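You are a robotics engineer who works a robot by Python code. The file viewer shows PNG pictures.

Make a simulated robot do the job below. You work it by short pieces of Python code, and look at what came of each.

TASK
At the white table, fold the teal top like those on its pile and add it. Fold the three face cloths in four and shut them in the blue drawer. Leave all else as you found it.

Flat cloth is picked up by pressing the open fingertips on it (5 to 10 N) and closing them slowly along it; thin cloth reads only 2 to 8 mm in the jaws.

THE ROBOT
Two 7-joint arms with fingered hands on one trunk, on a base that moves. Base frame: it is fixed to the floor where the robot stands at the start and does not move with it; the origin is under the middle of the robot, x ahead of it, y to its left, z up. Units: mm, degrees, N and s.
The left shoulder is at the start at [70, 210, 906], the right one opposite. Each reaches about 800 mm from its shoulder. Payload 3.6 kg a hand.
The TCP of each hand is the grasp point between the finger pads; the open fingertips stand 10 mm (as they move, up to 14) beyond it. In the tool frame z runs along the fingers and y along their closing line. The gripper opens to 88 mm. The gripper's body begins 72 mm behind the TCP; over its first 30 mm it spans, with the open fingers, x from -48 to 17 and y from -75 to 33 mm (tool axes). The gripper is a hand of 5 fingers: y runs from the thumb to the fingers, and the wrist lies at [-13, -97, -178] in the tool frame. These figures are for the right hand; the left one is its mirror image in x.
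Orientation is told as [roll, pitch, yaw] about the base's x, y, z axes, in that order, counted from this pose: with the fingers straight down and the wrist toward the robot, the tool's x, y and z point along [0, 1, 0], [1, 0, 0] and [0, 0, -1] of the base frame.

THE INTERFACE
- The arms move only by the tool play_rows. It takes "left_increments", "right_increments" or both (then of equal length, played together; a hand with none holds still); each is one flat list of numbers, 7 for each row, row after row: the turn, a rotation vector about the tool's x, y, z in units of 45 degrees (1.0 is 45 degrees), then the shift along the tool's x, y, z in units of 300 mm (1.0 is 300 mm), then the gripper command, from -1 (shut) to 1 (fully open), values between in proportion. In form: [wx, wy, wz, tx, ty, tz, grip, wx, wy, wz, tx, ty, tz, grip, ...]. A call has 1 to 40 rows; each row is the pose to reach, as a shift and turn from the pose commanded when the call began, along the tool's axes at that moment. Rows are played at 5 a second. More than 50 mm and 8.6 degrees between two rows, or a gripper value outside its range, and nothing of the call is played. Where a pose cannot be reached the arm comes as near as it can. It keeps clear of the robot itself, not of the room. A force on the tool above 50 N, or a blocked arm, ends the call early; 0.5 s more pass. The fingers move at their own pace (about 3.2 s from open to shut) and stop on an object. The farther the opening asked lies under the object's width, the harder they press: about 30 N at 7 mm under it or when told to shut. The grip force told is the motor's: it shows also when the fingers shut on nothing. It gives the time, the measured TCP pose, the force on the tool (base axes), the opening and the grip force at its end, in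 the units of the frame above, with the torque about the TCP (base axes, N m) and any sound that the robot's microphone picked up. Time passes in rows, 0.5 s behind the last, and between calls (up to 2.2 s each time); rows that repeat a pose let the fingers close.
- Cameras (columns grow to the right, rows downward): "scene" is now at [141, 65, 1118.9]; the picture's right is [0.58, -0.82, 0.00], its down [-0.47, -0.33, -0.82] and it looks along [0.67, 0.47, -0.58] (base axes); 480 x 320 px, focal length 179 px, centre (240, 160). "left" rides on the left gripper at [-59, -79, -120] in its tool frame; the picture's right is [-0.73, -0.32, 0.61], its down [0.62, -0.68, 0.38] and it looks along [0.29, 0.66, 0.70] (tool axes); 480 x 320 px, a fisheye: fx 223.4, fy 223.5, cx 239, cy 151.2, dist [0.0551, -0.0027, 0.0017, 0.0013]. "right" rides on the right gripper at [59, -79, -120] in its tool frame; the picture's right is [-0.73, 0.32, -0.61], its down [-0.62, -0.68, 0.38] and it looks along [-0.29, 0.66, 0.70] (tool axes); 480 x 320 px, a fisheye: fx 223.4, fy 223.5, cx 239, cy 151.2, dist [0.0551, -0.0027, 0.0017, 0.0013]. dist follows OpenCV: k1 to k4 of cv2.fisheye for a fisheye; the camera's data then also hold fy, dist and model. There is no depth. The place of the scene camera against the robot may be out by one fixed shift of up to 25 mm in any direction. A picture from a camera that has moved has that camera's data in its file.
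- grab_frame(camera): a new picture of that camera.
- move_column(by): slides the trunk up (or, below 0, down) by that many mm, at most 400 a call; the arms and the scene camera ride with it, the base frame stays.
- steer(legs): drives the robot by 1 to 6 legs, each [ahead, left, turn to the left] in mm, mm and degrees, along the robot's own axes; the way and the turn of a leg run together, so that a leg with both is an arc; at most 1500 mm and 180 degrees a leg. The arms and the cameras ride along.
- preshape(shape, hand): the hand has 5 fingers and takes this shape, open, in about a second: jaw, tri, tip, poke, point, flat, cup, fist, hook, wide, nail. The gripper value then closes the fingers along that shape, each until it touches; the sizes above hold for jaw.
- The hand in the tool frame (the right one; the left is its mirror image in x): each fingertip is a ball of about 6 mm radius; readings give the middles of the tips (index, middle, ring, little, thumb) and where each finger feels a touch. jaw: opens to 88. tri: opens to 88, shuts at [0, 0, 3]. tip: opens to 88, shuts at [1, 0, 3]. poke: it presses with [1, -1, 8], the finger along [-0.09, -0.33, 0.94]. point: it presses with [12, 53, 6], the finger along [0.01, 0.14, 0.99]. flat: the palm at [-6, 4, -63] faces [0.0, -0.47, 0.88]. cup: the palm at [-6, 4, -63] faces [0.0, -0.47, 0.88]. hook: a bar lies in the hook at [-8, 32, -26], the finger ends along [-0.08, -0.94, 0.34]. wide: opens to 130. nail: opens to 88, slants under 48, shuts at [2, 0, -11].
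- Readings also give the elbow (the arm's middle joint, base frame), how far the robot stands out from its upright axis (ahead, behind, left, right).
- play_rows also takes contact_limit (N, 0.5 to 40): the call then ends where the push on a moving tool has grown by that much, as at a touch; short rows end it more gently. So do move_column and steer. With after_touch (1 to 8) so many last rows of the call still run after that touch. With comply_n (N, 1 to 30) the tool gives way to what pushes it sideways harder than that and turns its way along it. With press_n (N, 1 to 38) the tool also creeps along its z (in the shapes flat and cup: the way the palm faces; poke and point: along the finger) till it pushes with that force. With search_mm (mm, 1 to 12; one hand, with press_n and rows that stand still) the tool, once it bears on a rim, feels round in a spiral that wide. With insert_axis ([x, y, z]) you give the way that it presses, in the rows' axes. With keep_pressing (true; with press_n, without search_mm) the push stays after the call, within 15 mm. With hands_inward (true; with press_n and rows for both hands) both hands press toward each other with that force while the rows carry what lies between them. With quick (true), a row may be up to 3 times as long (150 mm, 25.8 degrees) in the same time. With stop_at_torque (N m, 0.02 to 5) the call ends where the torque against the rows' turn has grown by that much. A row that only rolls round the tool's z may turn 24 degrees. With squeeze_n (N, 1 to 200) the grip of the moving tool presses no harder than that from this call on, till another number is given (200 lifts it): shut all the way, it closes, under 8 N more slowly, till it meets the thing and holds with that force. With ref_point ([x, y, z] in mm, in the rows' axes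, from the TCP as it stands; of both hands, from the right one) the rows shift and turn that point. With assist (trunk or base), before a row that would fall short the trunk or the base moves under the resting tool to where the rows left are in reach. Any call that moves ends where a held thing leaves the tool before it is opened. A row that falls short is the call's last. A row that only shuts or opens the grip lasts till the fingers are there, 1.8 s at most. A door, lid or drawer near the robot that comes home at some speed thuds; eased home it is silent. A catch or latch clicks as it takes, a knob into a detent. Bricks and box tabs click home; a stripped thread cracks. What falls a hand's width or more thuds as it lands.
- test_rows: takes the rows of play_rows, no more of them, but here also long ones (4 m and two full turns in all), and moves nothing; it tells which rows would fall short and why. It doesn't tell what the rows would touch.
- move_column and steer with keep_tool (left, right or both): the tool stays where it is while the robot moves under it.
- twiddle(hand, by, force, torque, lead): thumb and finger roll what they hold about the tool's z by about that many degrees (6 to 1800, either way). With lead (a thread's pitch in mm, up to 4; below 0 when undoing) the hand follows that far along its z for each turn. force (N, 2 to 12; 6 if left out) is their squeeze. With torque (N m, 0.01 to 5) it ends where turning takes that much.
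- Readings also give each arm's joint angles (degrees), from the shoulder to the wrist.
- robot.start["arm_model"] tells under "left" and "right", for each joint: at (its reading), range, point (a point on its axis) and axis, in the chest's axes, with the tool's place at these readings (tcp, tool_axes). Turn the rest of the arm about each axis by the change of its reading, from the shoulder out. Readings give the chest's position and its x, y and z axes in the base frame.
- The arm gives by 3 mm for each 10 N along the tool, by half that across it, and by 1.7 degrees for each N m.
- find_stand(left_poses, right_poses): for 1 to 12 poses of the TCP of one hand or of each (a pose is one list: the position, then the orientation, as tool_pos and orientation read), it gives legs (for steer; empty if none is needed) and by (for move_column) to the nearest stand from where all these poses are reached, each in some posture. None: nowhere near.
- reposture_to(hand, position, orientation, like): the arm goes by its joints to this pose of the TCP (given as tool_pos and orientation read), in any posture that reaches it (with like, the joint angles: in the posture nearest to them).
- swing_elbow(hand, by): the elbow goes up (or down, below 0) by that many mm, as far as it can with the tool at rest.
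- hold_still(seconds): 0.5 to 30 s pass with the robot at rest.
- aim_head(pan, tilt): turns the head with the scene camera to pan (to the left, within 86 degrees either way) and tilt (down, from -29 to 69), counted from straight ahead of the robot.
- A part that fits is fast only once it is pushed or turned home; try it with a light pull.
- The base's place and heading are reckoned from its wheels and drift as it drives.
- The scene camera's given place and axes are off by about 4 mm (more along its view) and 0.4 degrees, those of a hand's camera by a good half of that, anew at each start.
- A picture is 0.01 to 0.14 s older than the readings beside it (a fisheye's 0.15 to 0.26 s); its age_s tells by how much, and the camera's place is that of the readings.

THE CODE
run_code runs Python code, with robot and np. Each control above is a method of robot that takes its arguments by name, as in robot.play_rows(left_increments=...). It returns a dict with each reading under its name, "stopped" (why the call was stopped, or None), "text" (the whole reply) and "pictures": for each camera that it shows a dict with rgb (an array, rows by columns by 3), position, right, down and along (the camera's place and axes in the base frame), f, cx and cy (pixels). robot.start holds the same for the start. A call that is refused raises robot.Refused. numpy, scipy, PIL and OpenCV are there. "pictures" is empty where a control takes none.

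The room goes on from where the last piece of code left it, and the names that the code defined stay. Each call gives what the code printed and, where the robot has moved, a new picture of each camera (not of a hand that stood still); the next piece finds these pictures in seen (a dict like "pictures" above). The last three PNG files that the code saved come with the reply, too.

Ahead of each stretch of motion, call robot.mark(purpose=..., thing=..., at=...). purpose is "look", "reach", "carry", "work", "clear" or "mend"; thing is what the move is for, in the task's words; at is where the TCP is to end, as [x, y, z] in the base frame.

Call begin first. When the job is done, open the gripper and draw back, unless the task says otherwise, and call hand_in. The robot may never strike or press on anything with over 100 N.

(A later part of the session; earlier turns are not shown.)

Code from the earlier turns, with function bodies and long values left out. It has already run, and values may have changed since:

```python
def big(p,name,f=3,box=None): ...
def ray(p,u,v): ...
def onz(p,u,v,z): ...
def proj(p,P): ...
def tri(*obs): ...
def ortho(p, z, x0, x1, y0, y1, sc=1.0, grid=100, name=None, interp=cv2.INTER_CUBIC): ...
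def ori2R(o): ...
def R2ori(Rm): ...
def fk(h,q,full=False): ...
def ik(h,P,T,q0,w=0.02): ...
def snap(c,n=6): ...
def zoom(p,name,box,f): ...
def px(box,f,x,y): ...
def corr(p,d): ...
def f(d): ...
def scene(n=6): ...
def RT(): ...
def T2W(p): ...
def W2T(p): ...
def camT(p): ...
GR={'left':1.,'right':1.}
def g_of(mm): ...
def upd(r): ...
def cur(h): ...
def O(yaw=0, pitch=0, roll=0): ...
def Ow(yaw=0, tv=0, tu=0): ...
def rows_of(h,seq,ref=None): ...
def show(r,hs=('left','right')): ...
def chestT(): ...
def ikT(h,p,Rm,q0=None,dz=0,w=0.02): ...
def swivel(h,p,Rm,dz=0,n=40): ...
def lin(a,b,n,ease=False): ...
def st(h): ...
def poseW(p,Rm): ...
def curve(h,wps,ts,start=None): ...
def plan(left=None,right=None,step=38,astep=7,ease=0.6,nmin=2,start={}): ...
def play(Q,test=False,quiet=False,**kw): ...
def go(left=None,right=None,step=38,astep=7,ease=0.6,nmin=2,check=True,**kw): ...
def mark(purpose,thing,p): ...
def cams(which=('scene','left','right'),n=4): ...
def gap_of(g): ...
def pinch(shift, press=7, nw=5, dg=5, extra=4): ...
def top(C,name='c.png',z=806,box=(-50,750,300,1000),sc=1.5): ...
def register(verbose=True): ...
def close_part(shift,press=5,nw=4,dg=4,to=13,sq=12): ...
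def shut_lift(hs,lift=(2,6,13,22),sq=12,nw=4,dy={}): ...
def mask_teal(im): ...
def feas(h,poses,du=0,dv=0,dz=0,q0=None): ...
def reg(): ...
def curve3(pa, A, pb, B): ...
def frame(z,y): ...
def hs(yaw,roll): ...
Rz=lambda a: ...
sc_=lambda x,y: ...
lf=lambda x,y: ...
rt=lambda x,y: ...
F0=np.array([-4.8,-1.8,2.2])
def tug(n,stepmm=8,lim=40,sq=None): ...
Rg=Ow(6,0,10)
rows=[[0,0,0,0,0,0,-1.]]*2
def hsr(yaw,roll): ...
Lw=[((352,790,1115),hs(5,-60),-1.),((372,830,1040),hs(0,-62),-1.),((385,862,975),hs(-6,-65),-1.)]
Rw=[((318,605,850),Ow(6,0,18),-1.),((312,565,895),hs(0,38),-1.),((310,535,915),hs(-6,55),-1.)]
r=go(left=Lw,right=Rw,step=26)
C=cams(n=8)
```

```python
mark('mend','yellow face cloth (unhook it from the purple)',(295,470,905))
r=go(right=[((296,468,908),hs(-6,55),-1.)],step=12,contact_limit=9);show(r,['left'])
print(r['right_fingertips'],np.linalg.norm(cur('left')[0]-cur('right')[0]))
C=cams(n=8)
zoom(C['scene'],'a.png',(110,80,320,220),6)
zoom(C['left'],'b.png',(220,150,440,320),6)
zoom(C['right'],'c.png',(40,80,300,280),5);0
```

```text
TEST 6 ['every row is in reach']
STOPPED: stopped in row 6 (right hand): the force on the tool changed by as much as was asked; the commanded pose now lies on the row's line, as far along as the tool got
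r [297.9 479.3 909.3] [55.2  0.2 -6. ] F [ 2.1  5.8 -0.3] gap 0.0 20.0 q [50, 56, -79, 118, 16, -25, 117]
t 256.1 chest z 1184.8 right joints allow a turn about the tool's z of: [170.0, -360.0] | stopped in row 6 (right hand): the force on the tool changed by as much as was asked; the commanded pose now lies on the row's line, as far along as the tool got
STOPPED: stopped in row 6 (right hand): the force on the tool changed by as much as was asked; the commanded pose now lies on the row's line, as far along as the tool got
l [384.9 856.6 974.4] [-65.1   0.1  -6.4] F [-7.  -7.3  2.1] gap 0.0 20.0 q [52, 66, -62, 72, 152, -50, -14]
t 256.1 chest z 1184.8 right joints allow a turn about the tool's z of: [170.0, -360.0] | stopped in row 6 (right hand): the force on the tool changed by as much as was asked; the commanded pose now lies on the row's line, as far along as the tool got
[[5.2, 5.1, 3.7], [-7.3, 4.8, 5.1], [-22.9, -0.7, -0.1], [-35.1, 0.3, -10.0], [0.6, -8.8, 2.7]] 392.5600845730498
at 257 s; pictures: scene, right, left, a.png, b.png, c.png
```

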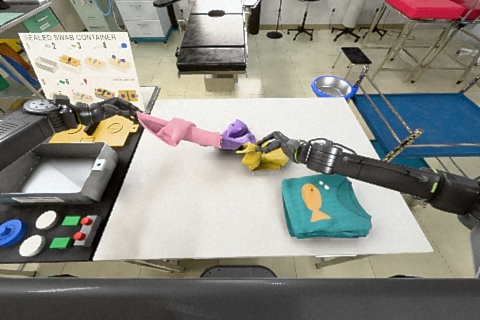

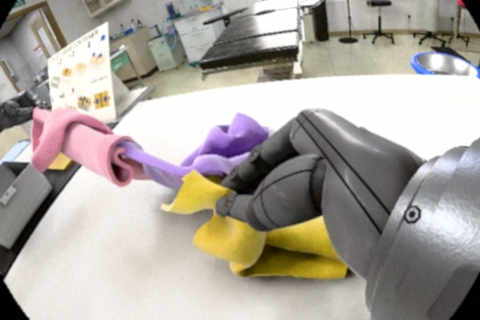

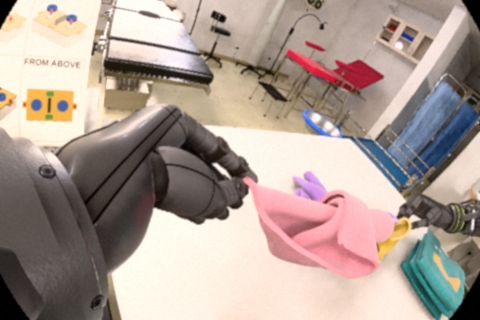

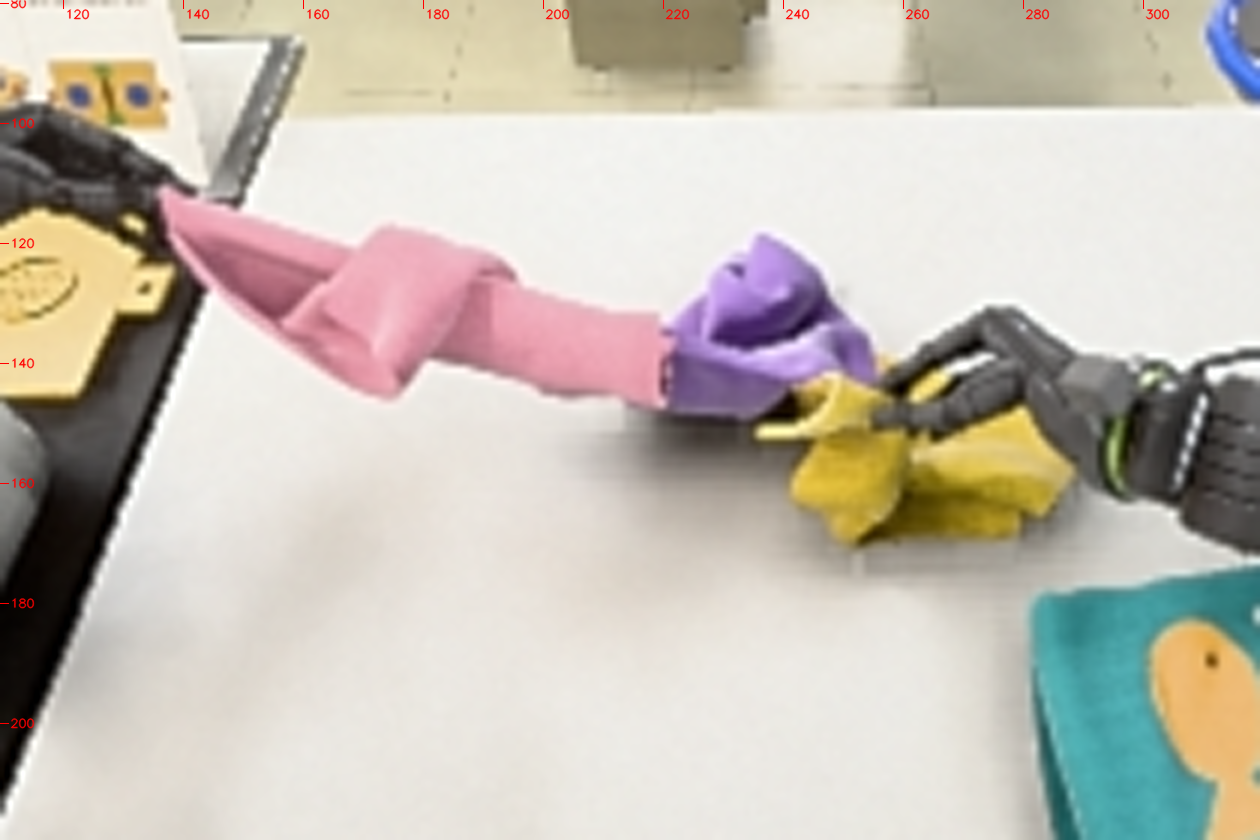

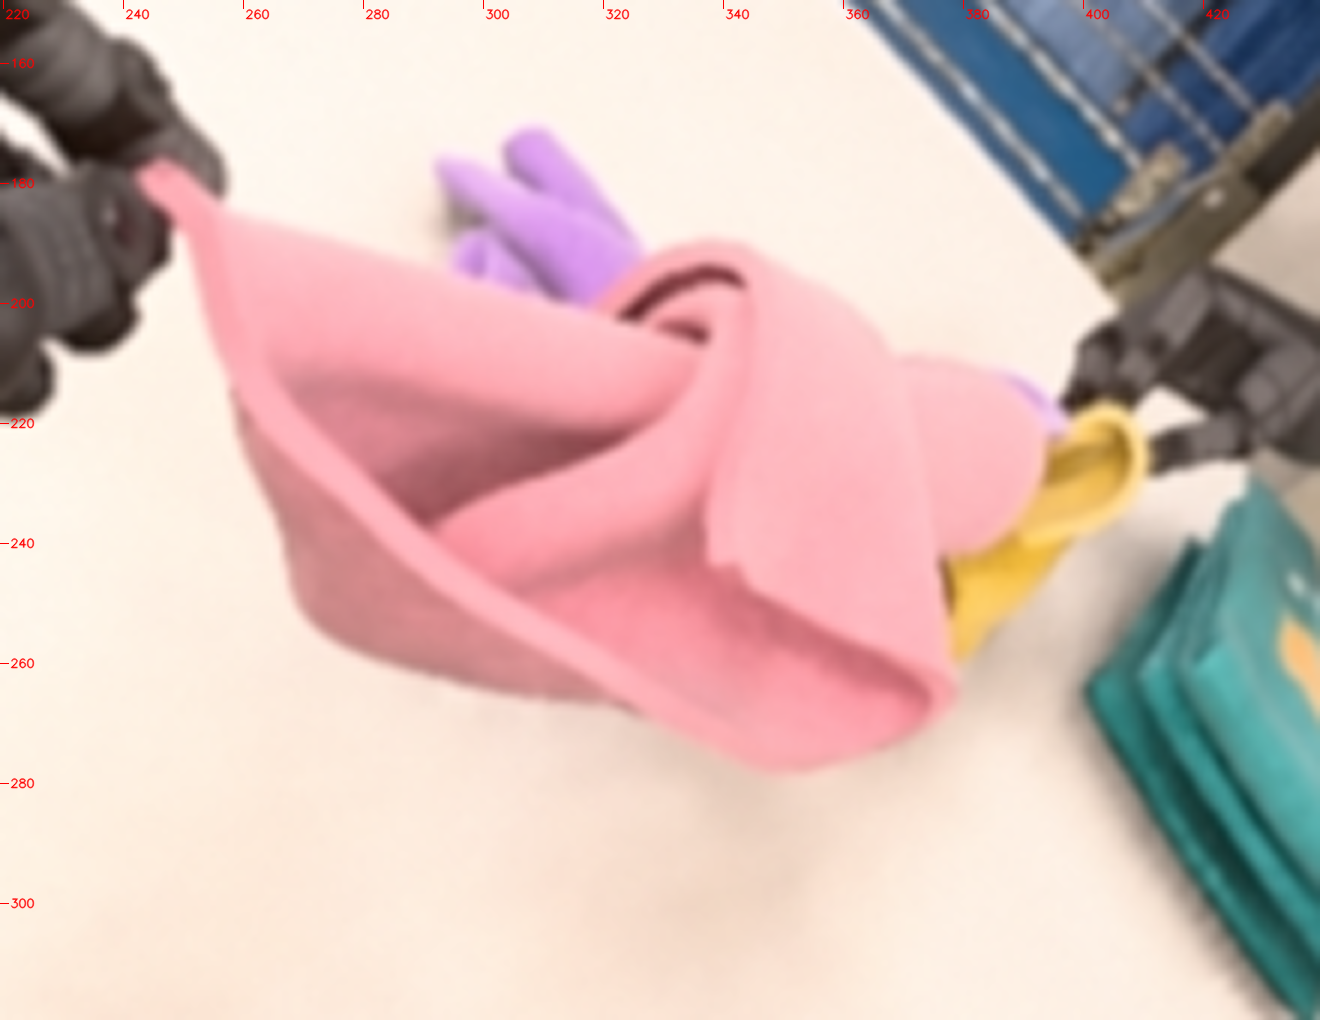

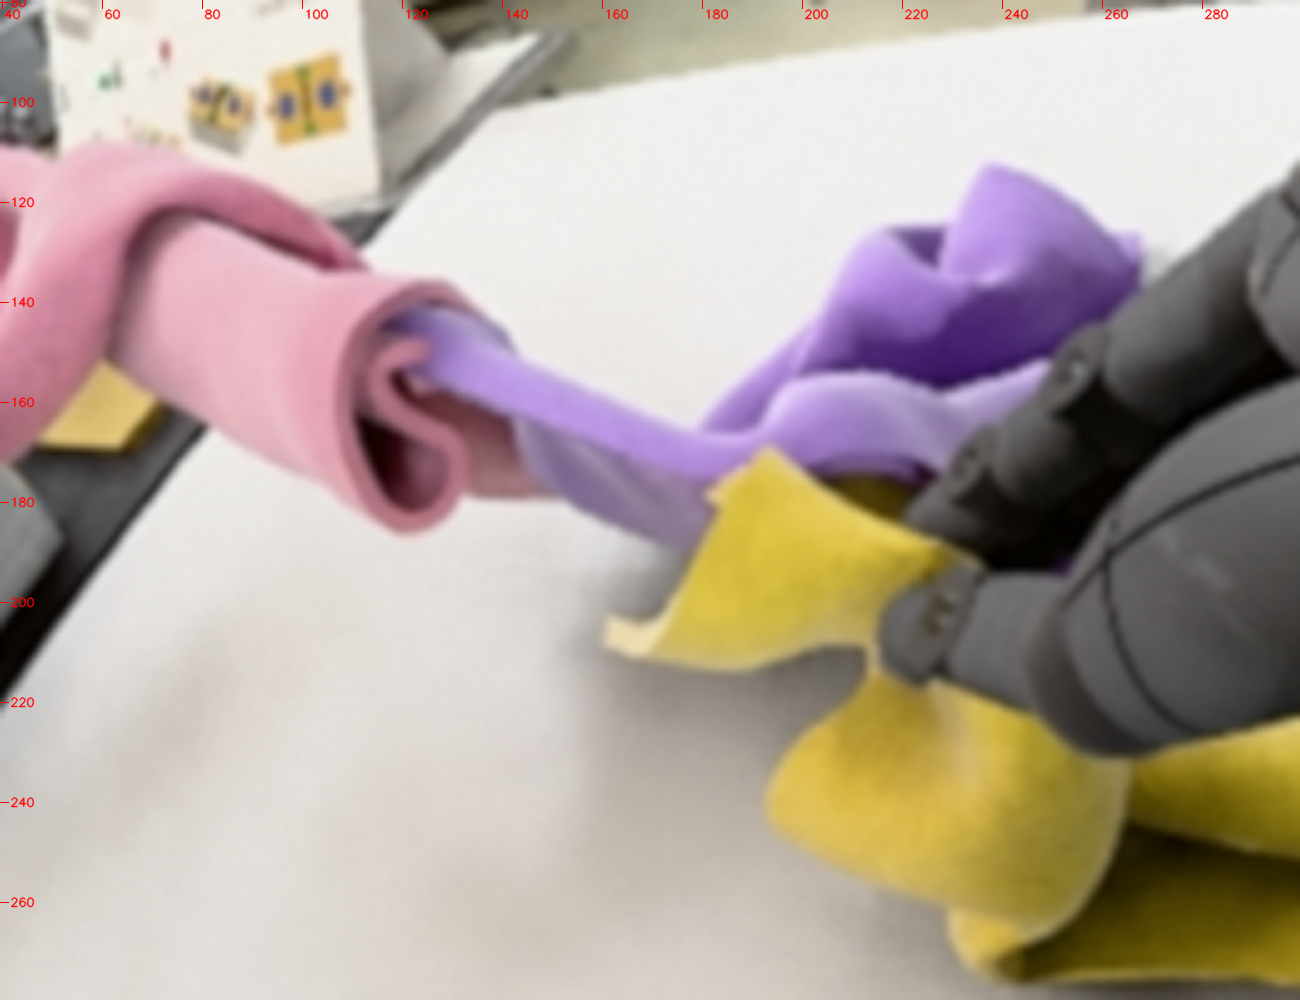

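```python
RL=hs(-4,-76);RR=hs(-6,82)
Lw=[((388,820,995),hs(-5,-70),-1.),((390,790,1010),RL,-1.)]
Rw=[((322,448,950),hs(-6,68),-1.),((350,403,990),RR,-1.)]
for a,b in zip(Lw,Rw): print(np.linalg.norm(np.array(a[0])-b[0]).round(0))
print(feas('left',[w[:2] for w in Lw]),feas('right',[w[:2] for w in Rw]))
mark('mend','yellow face cloth (unhook it from the purple)',(350,390,990))
r=go(left=Lw,right=Rw,step=26,squeeze_n=26)
def tugR(n,stepmm=8,lim=40,sq=None,tw=0):
    last=0
    for i in range(n):
        pl,Rl=cur('left');pr,Rr=cur('right');d=(pr-pl)/np.linalg.norm(pl-pr)
        rows=[]
        for s in (stepmm/2,stepmm):
            t=Rr.T@(d*s)/300;rows+=[0,0,0,*t,-1.]
        r=upd(robot.play_rows(right_increments=[float(x) for x in rows],**({'squeeze_n':sq} if sq else {})))
        Fl=np.array(r['left_wrist_force'])@RT()-F0;Fr=np.array(r['right_wrist_force'])@RT()
        t=-Fr@d
        print(i,cur('right')[0],'len',np.linalg.norm(cur('left')[0]-cur('right')[0]).round(0),'T',round(t,1),round(Fl@d,1),r['left_fingertips'][4],r['right_fingertips'][4],r['stopped'])
        if r['stopped'] or t<last-7 or t>lim: break
        last=t
tugR(6,8,lim=22)
C=cams(n=8)
zoom(C['scene'],'a.png',(130,70,340,210),6)
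zoom(C['left'],'b.png',(200,130,420,300),6)
zoom(C['right'],'c.png',(80,60,340,260),5);0
```

```text
380.0
390.0
[(0, 0, 77, 9), (0, 0, 81, 5)] [(0, 0, 112, 31), (0, 0, 103, 40)]
TEST 5 ['every row is in reach']
l [ 390.4  790.4 1010.6] [-75.9  -0.1  -3.9] F [-6.4 -6.8  2.7] gap 0.0 26.2 q [40, 61, -44, 83, 145, -42, -1]
r [350.3 402.1 990. ] [81.7 -0.1 -5.9] F [ 0.9  5.  -1.2] gap 0.0 26.5 q [50, 63, -73, 104, 26, 11, 126]
t 258.2 chest z 1183.8 left joints allow a turn about the tool's z of: [50.0, -90.0] | right joints allow a turn about the tool's z of: [40.0, -80.0]
0 [348.9 395.8 990.4] len 397.0 T 7.9 7.8 [-0.7, 2.8, -0.3] [2.1, -6.5, 2.9] None
1 [347.9 388.8 989.1] len 402.0 T 11.3 10.8 [-0.7, 2.8, -0.3] [2.7, -6.8, 3.1] None
2 [347.6 382.  989. ] len 408.0 T 13.9 13.7 [-0.7, 2.8, -0.3] [2.7, -6.8, 3.1] None
3 [346.6 375.3 989. ] len 413.0 T 17.0 16.4 [-0.7, 2.8, -0.3] [2.7, -6.8, 3.1] None
4 [345.6 368.3 988.8] len 420.0 T 18.6 17.9 [-0.7, 2.8, -0.3] [3.1, -6.2, 2.5] None
5 [344.6 361.8 988.8] len 425.0 T 21.7 20.8 [-0.7, 2.8, -0.3] [3.1, -4.6, 1.9] None
at 264 s; pictures: scene, right, left, a.png, b.png, c.png
```

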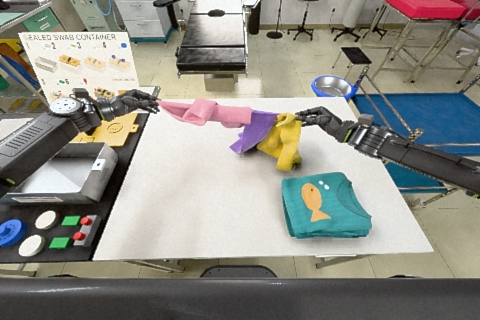

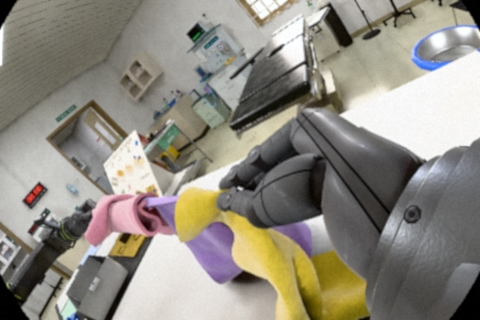

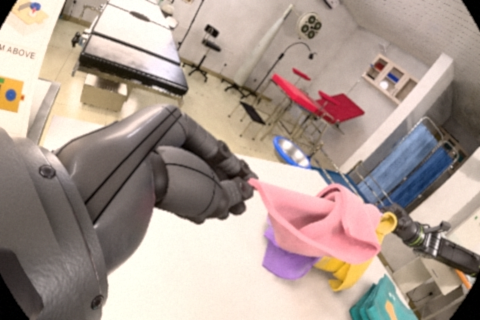

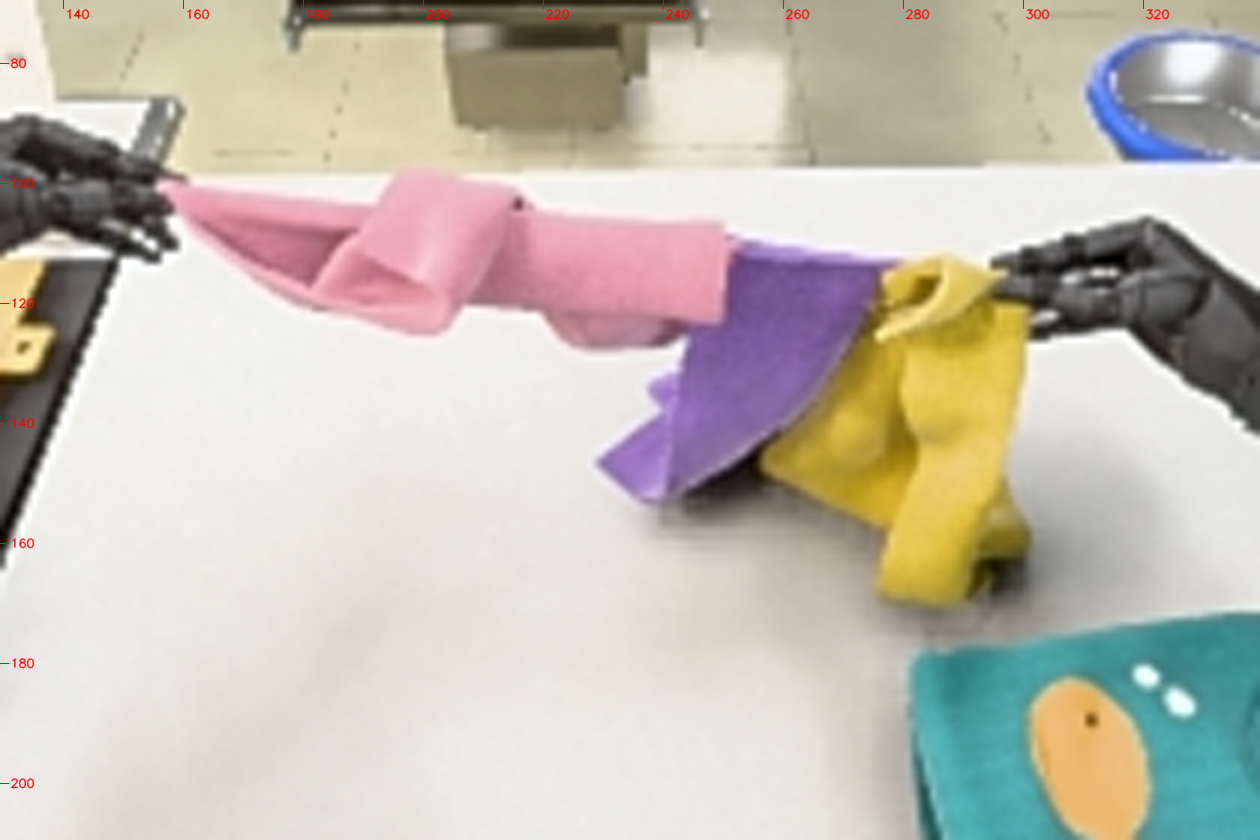

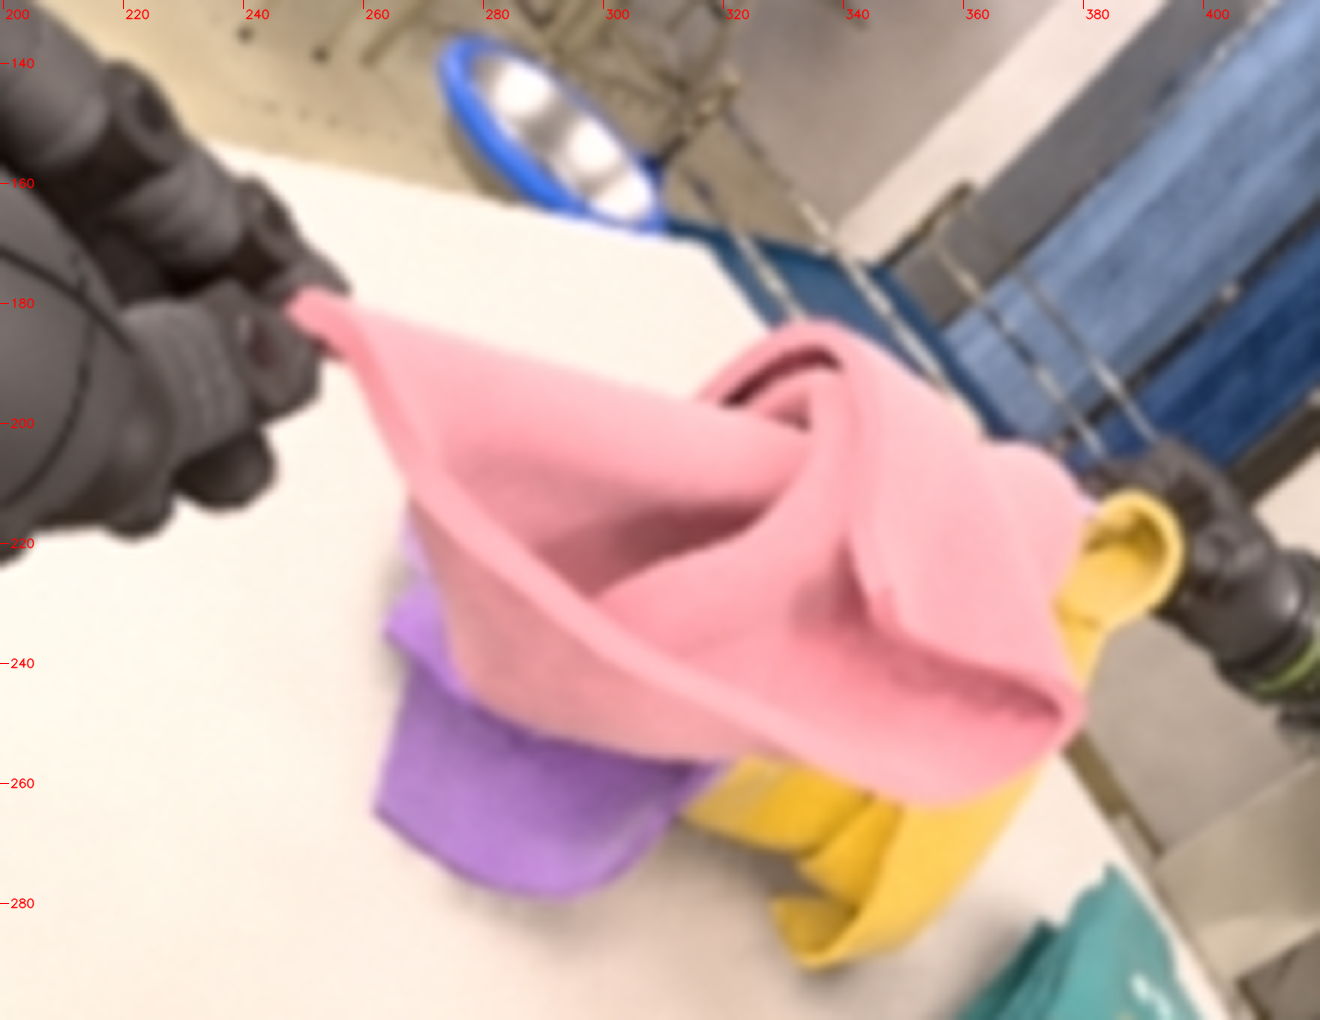

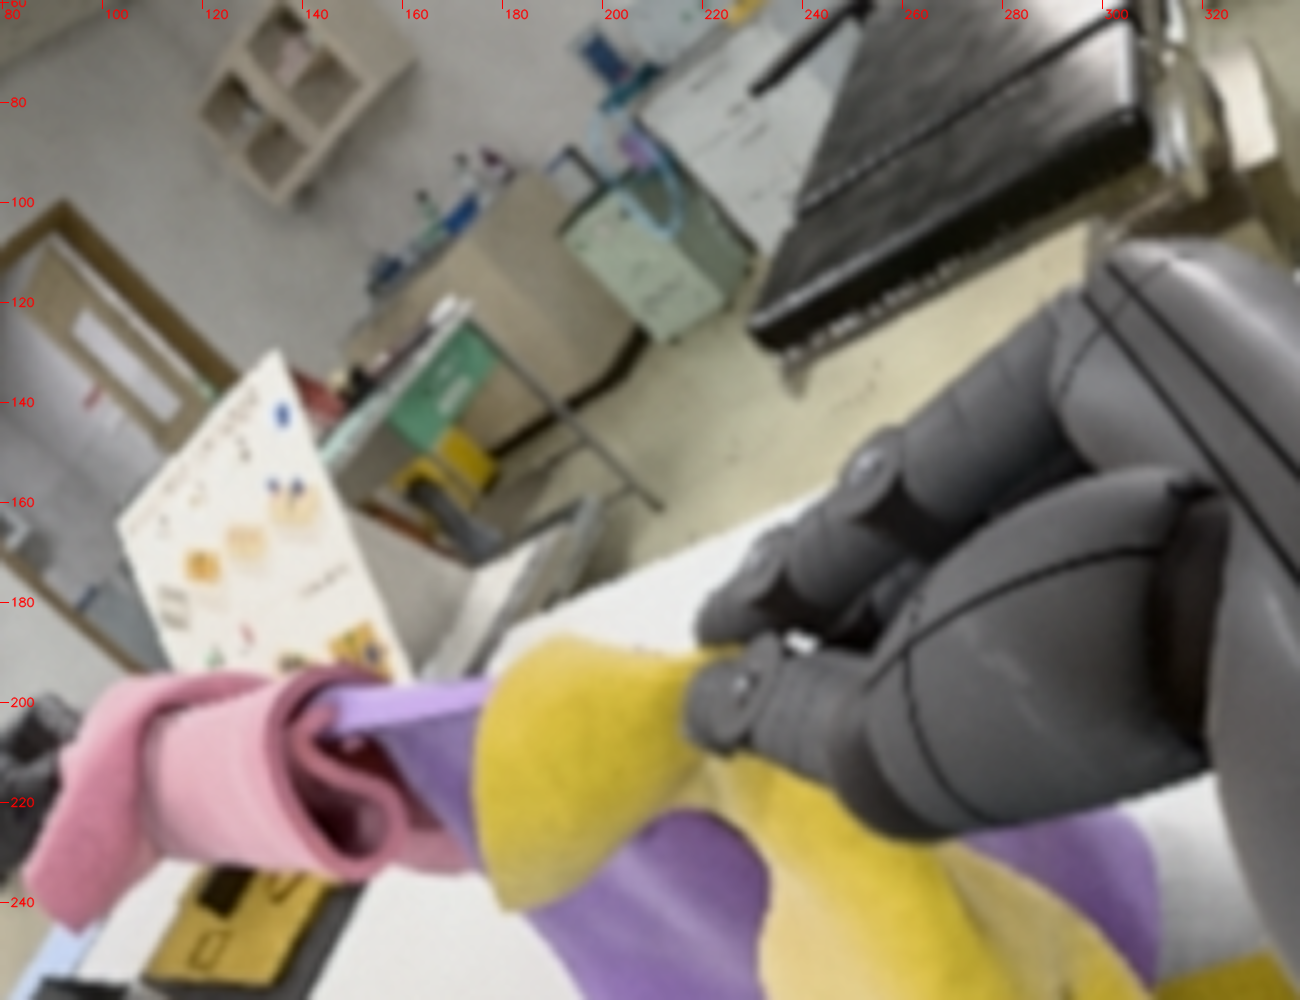

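```python
tugR(10,8,lim=39)
C=cams(n=8)
zoom(C['scene'],'a.png',(110,70,360,230),5)
zoom(C['left'],'b.png',(200,130,420,300),6)
zoom(C['right'],'c.png',(80,100,340,320),5);0
```

```text
0 [344.  355.1 988. ] len 430.0 T 26.2 25.1 [-0.7, 2.8, -0.3] [3.1, -4.6, 1.9] None
1 [342.3 349.2 987.8] len 434.0 T 28.5 28.0 [-0.7, 2.8, -0.3] [3.1, -4.6, 1.9] None
2 [342.2 330.  985.7] len 465.0 T 0.4 -0.1 [0.1, 4.8, -1.3] [-0.5, 1.1, -3.1] None
at 270 s; pictures: scene, right, left, a.png, b.png, c.png
```

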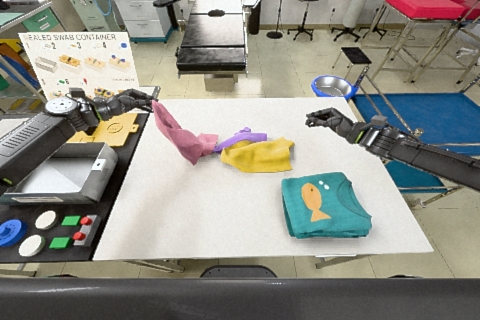

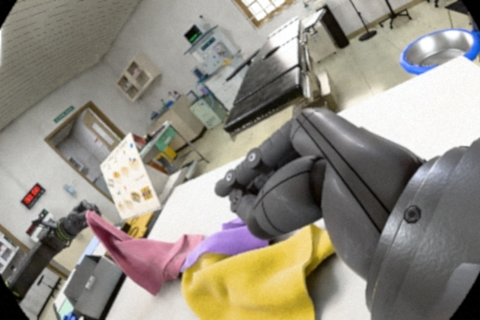

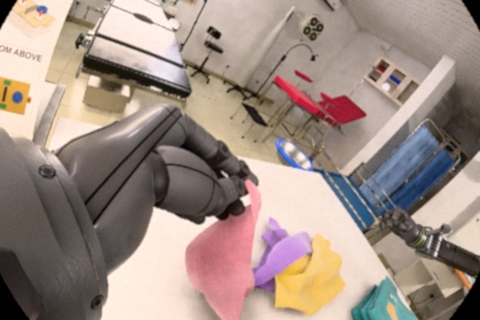

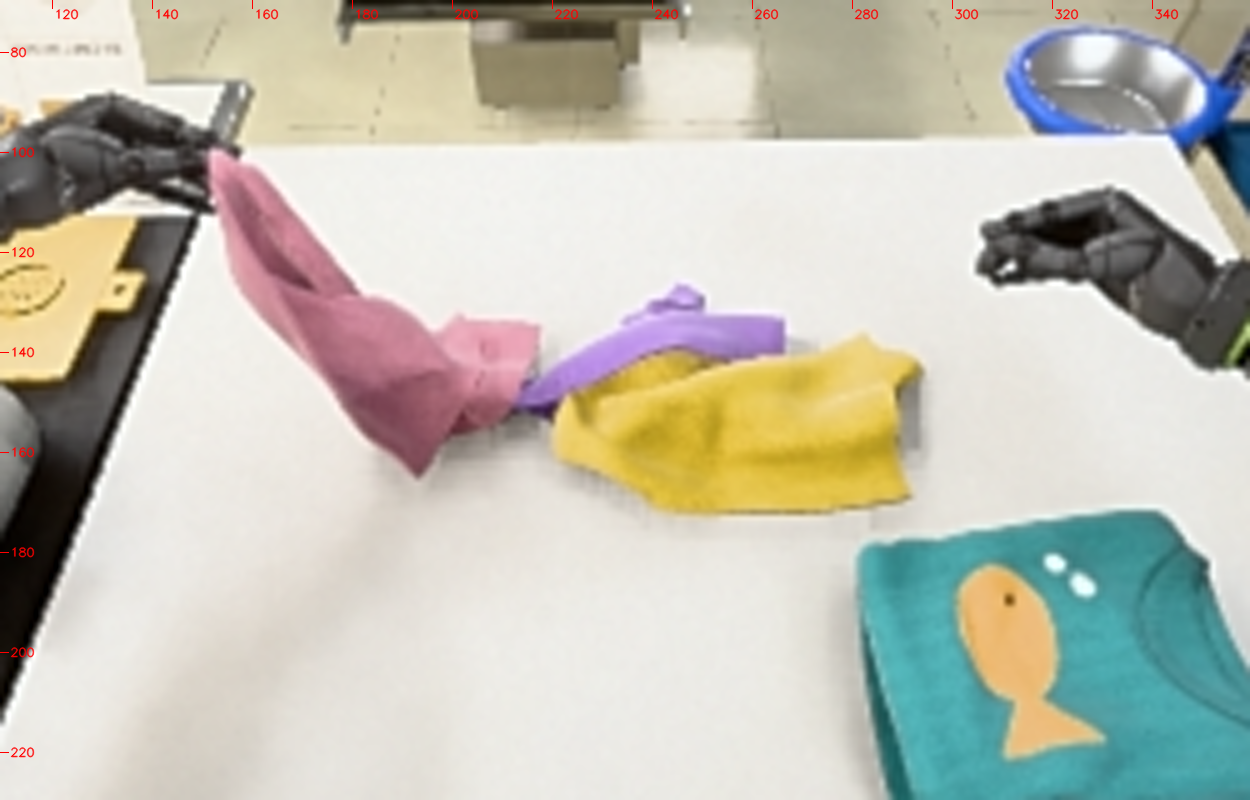

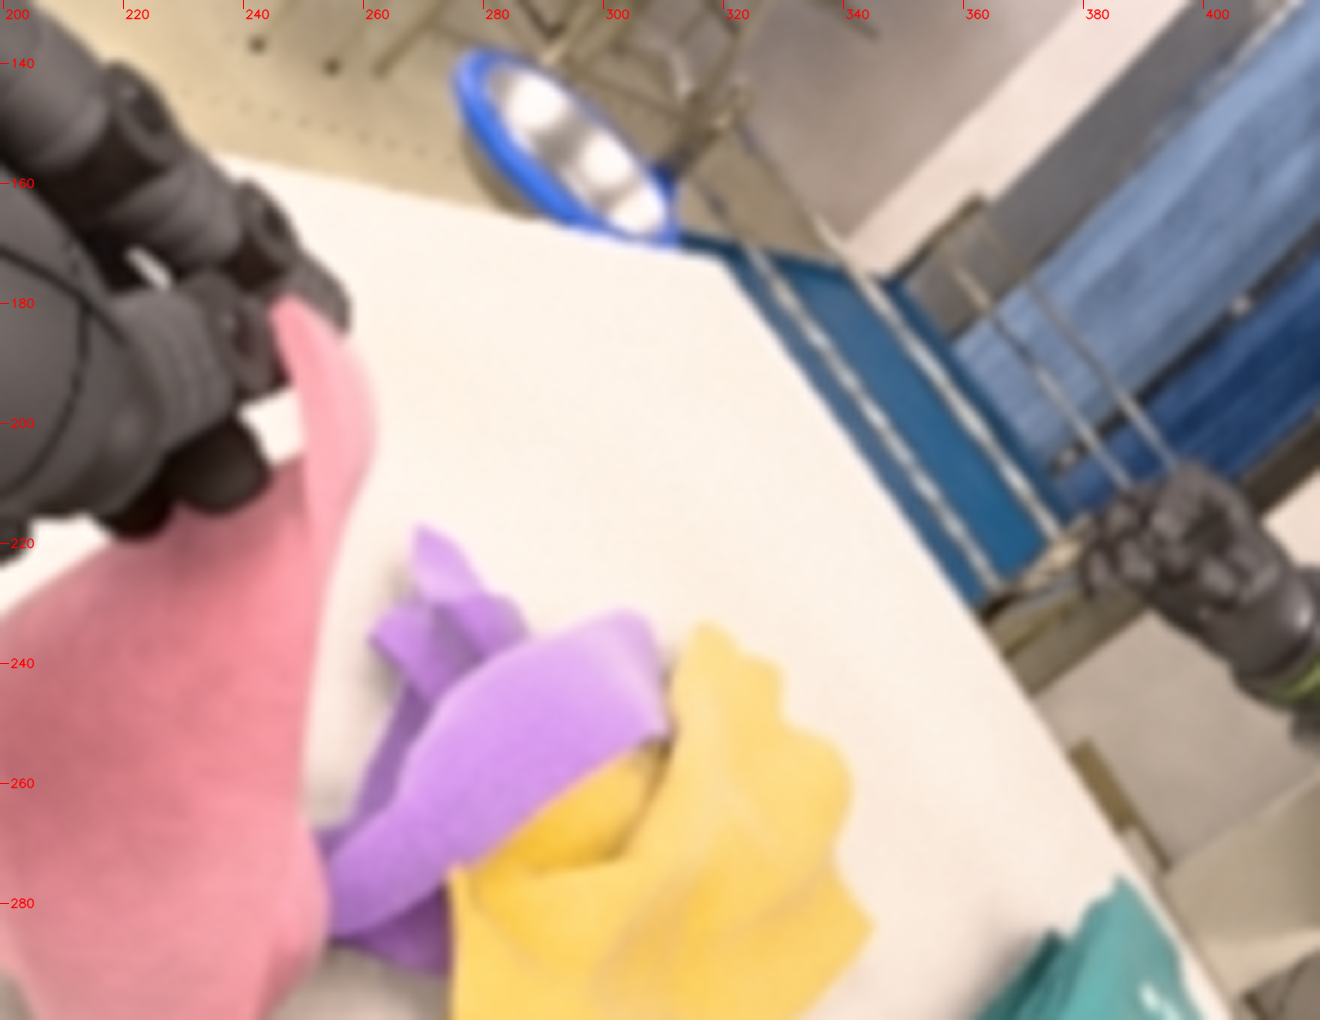

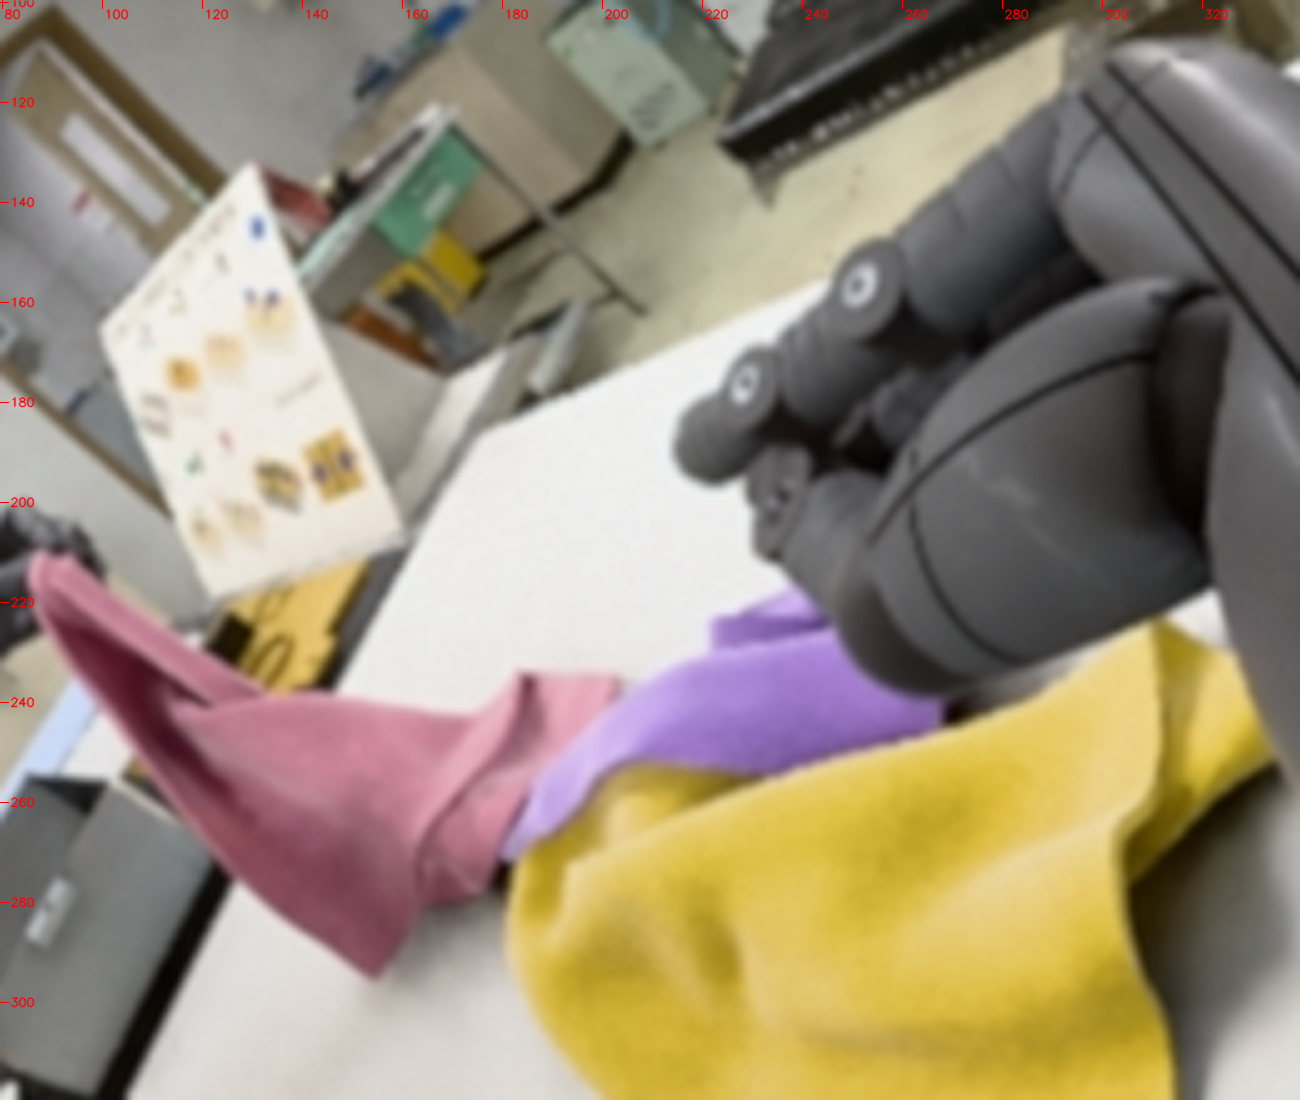

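```python
C=cams(n=20)
zoom(C['scene'],'a.png',(145,90,300,180),9)
zoom(C['left'],'b.png',(170,190,350,320),8)
zoom(C['right'],'c.png',(75,195,255,320),8);0
```

```text
at 270 s; pictures: a.png, b.png, c.png
```

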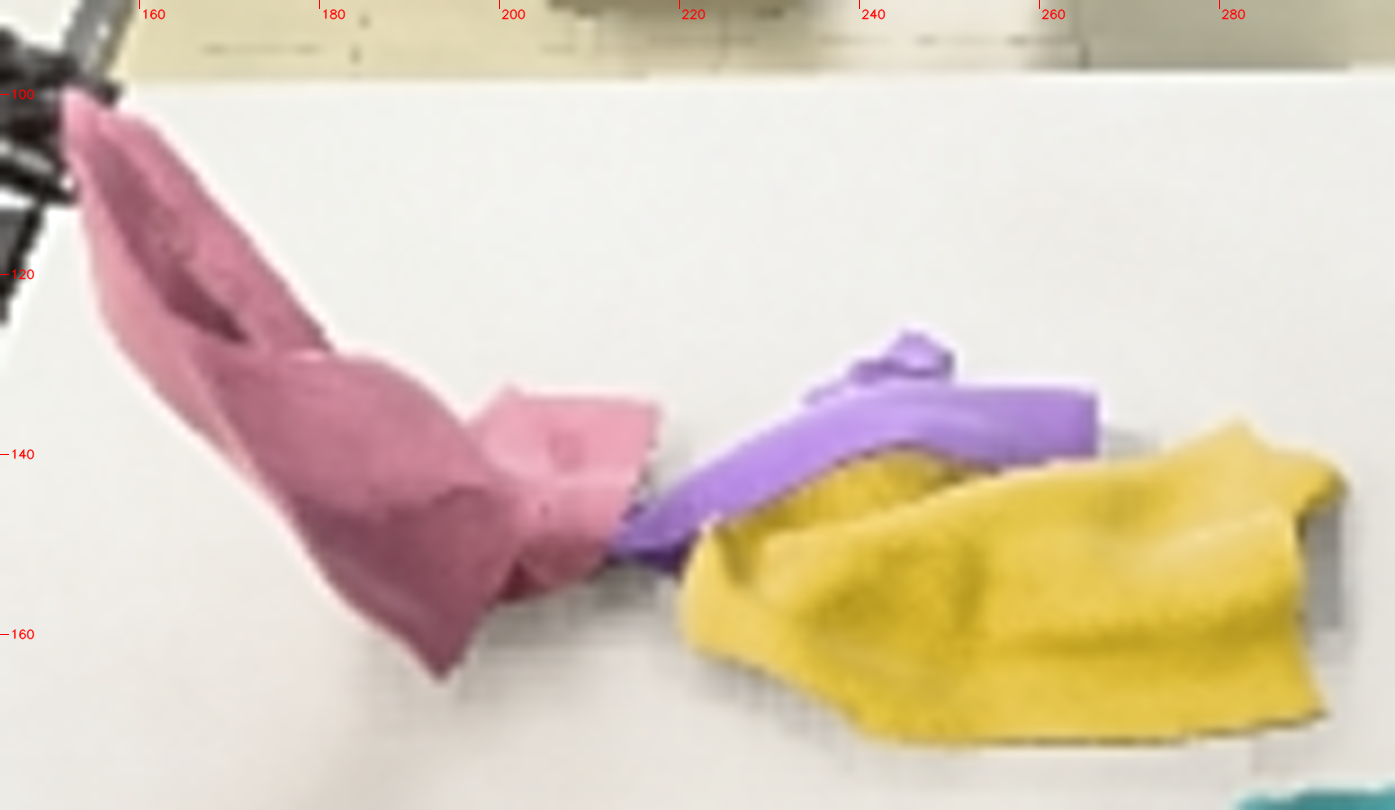

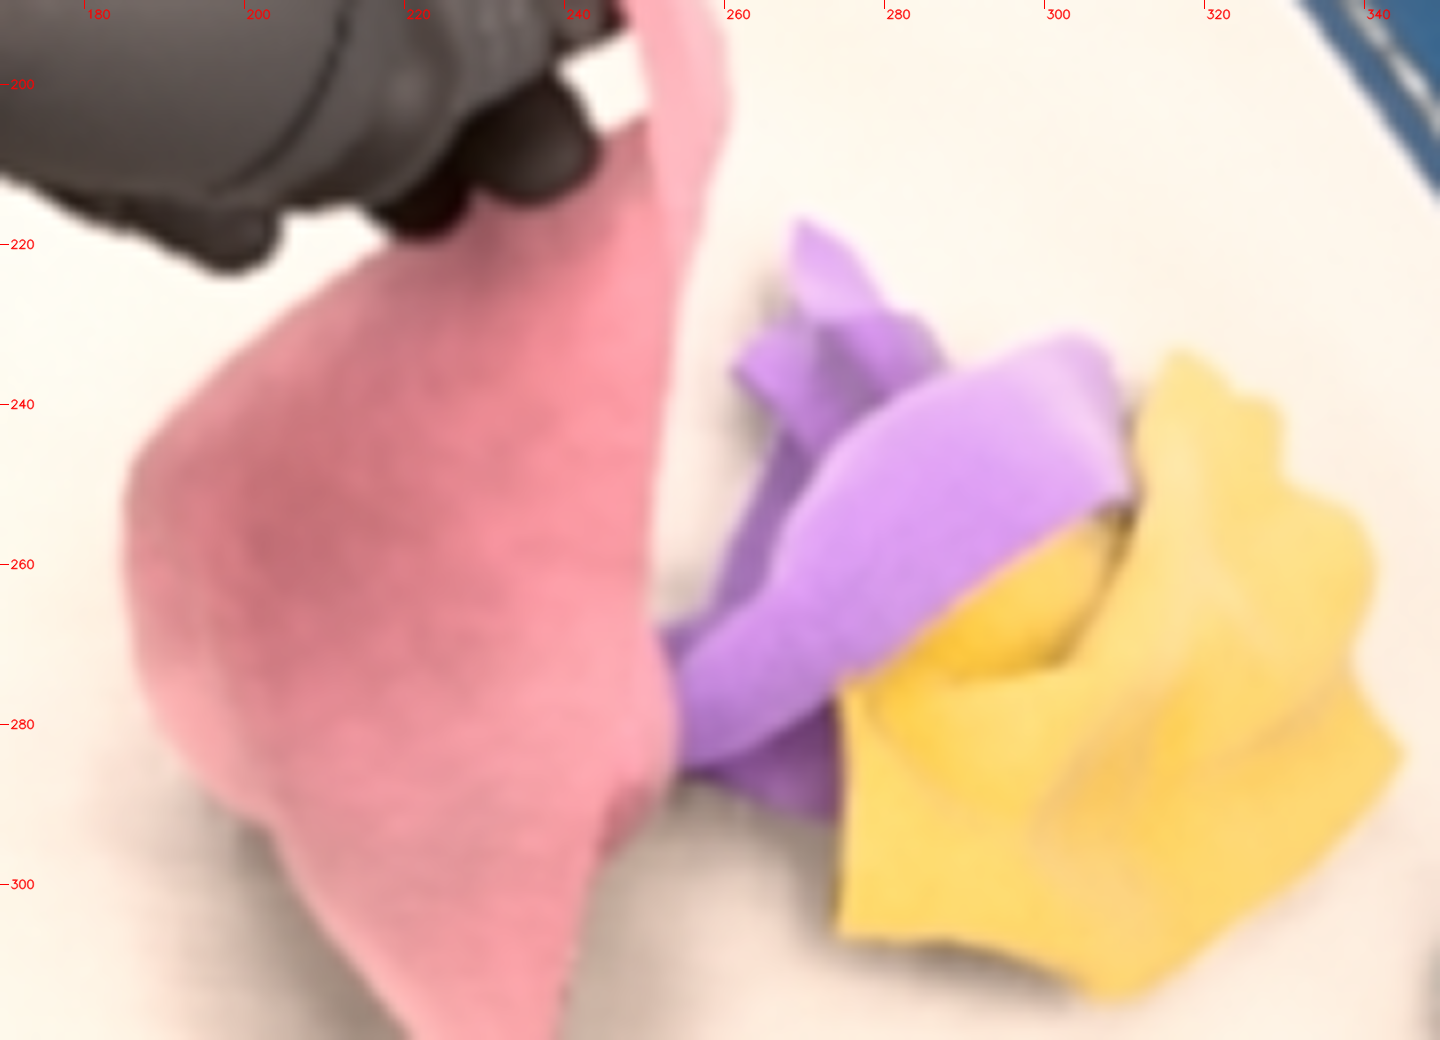

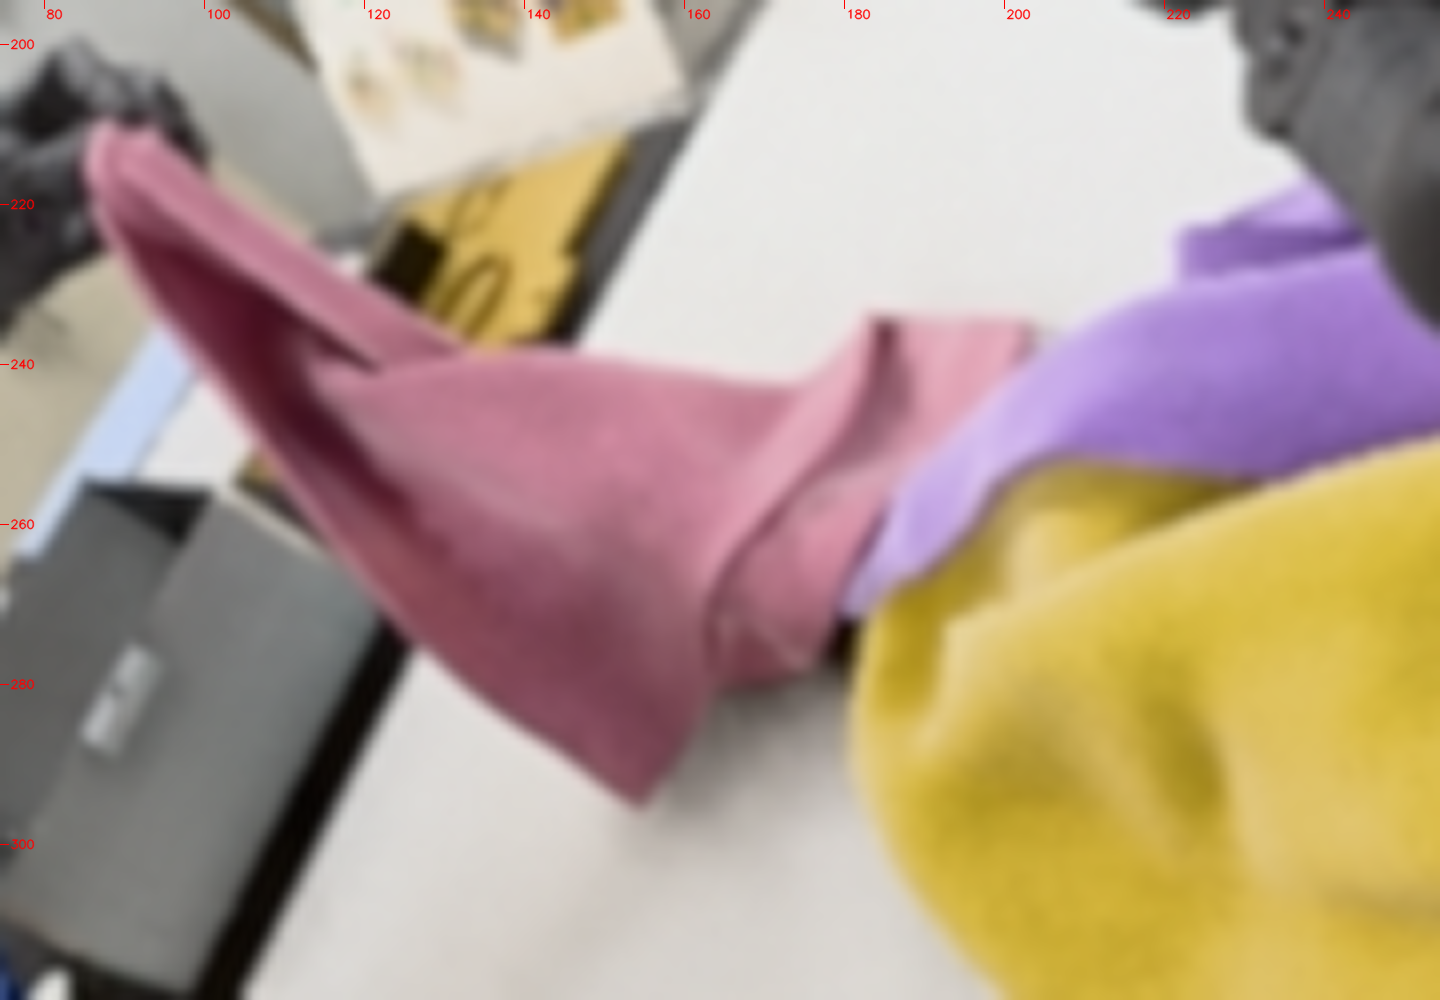

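```python
print('L2',tri((C['scene'],223,147.5),(C['left'],275,275),(C['right'],185,269)))
print('C',tri((C['scene'],193.3,165),(C['right'],154,295)))
mark('mend','yellow face cloth (hold it down)',(345,525,880))
r=go(right=[((340,420,960),hs(10,50),g_of(12)),((345,520,890),Ow(25,0,10),g_of(6))],step=34,squeeze_n=14)
print(r['right_fingertips'])
C=cams(n=12)
zoom(C['right'],'a.png',(40,60,300,300),5)
zoom(C['left'],'b.png',(170,190,350,320),8)
top(C,z=815,box=(200,600,330,830),sc=2.4)
```

```text
L2 (array([359.6, 596.3, 831.9]), [1.9, 1.2, 2.3])
C (array([297.9, 702.9, 812.9]), [0.4, 0.4])
TEST 13 ['every row is in reach']
r [345.7 520.  890.2] [ 9.  -4.  24.4] F [ 0.3  0.1 -0.4] gap 4.3 0.1 q [114, 14, -147, 104, 20, -20, 128]
t 273.6 chest z 1184.8 right joints allow a turn about the tool's z of: [130.0, -110.0]
[[5.6, 9.2, 3.3], [-9.4, 9.2, 3.6], [-23.0, 10.2, 0.1], [-36.4, 11.0, -9.9], [-0.1, -8.9, 4.0]]
at 274 s; pictures: scene, right, a.png, b.png, c.png
```

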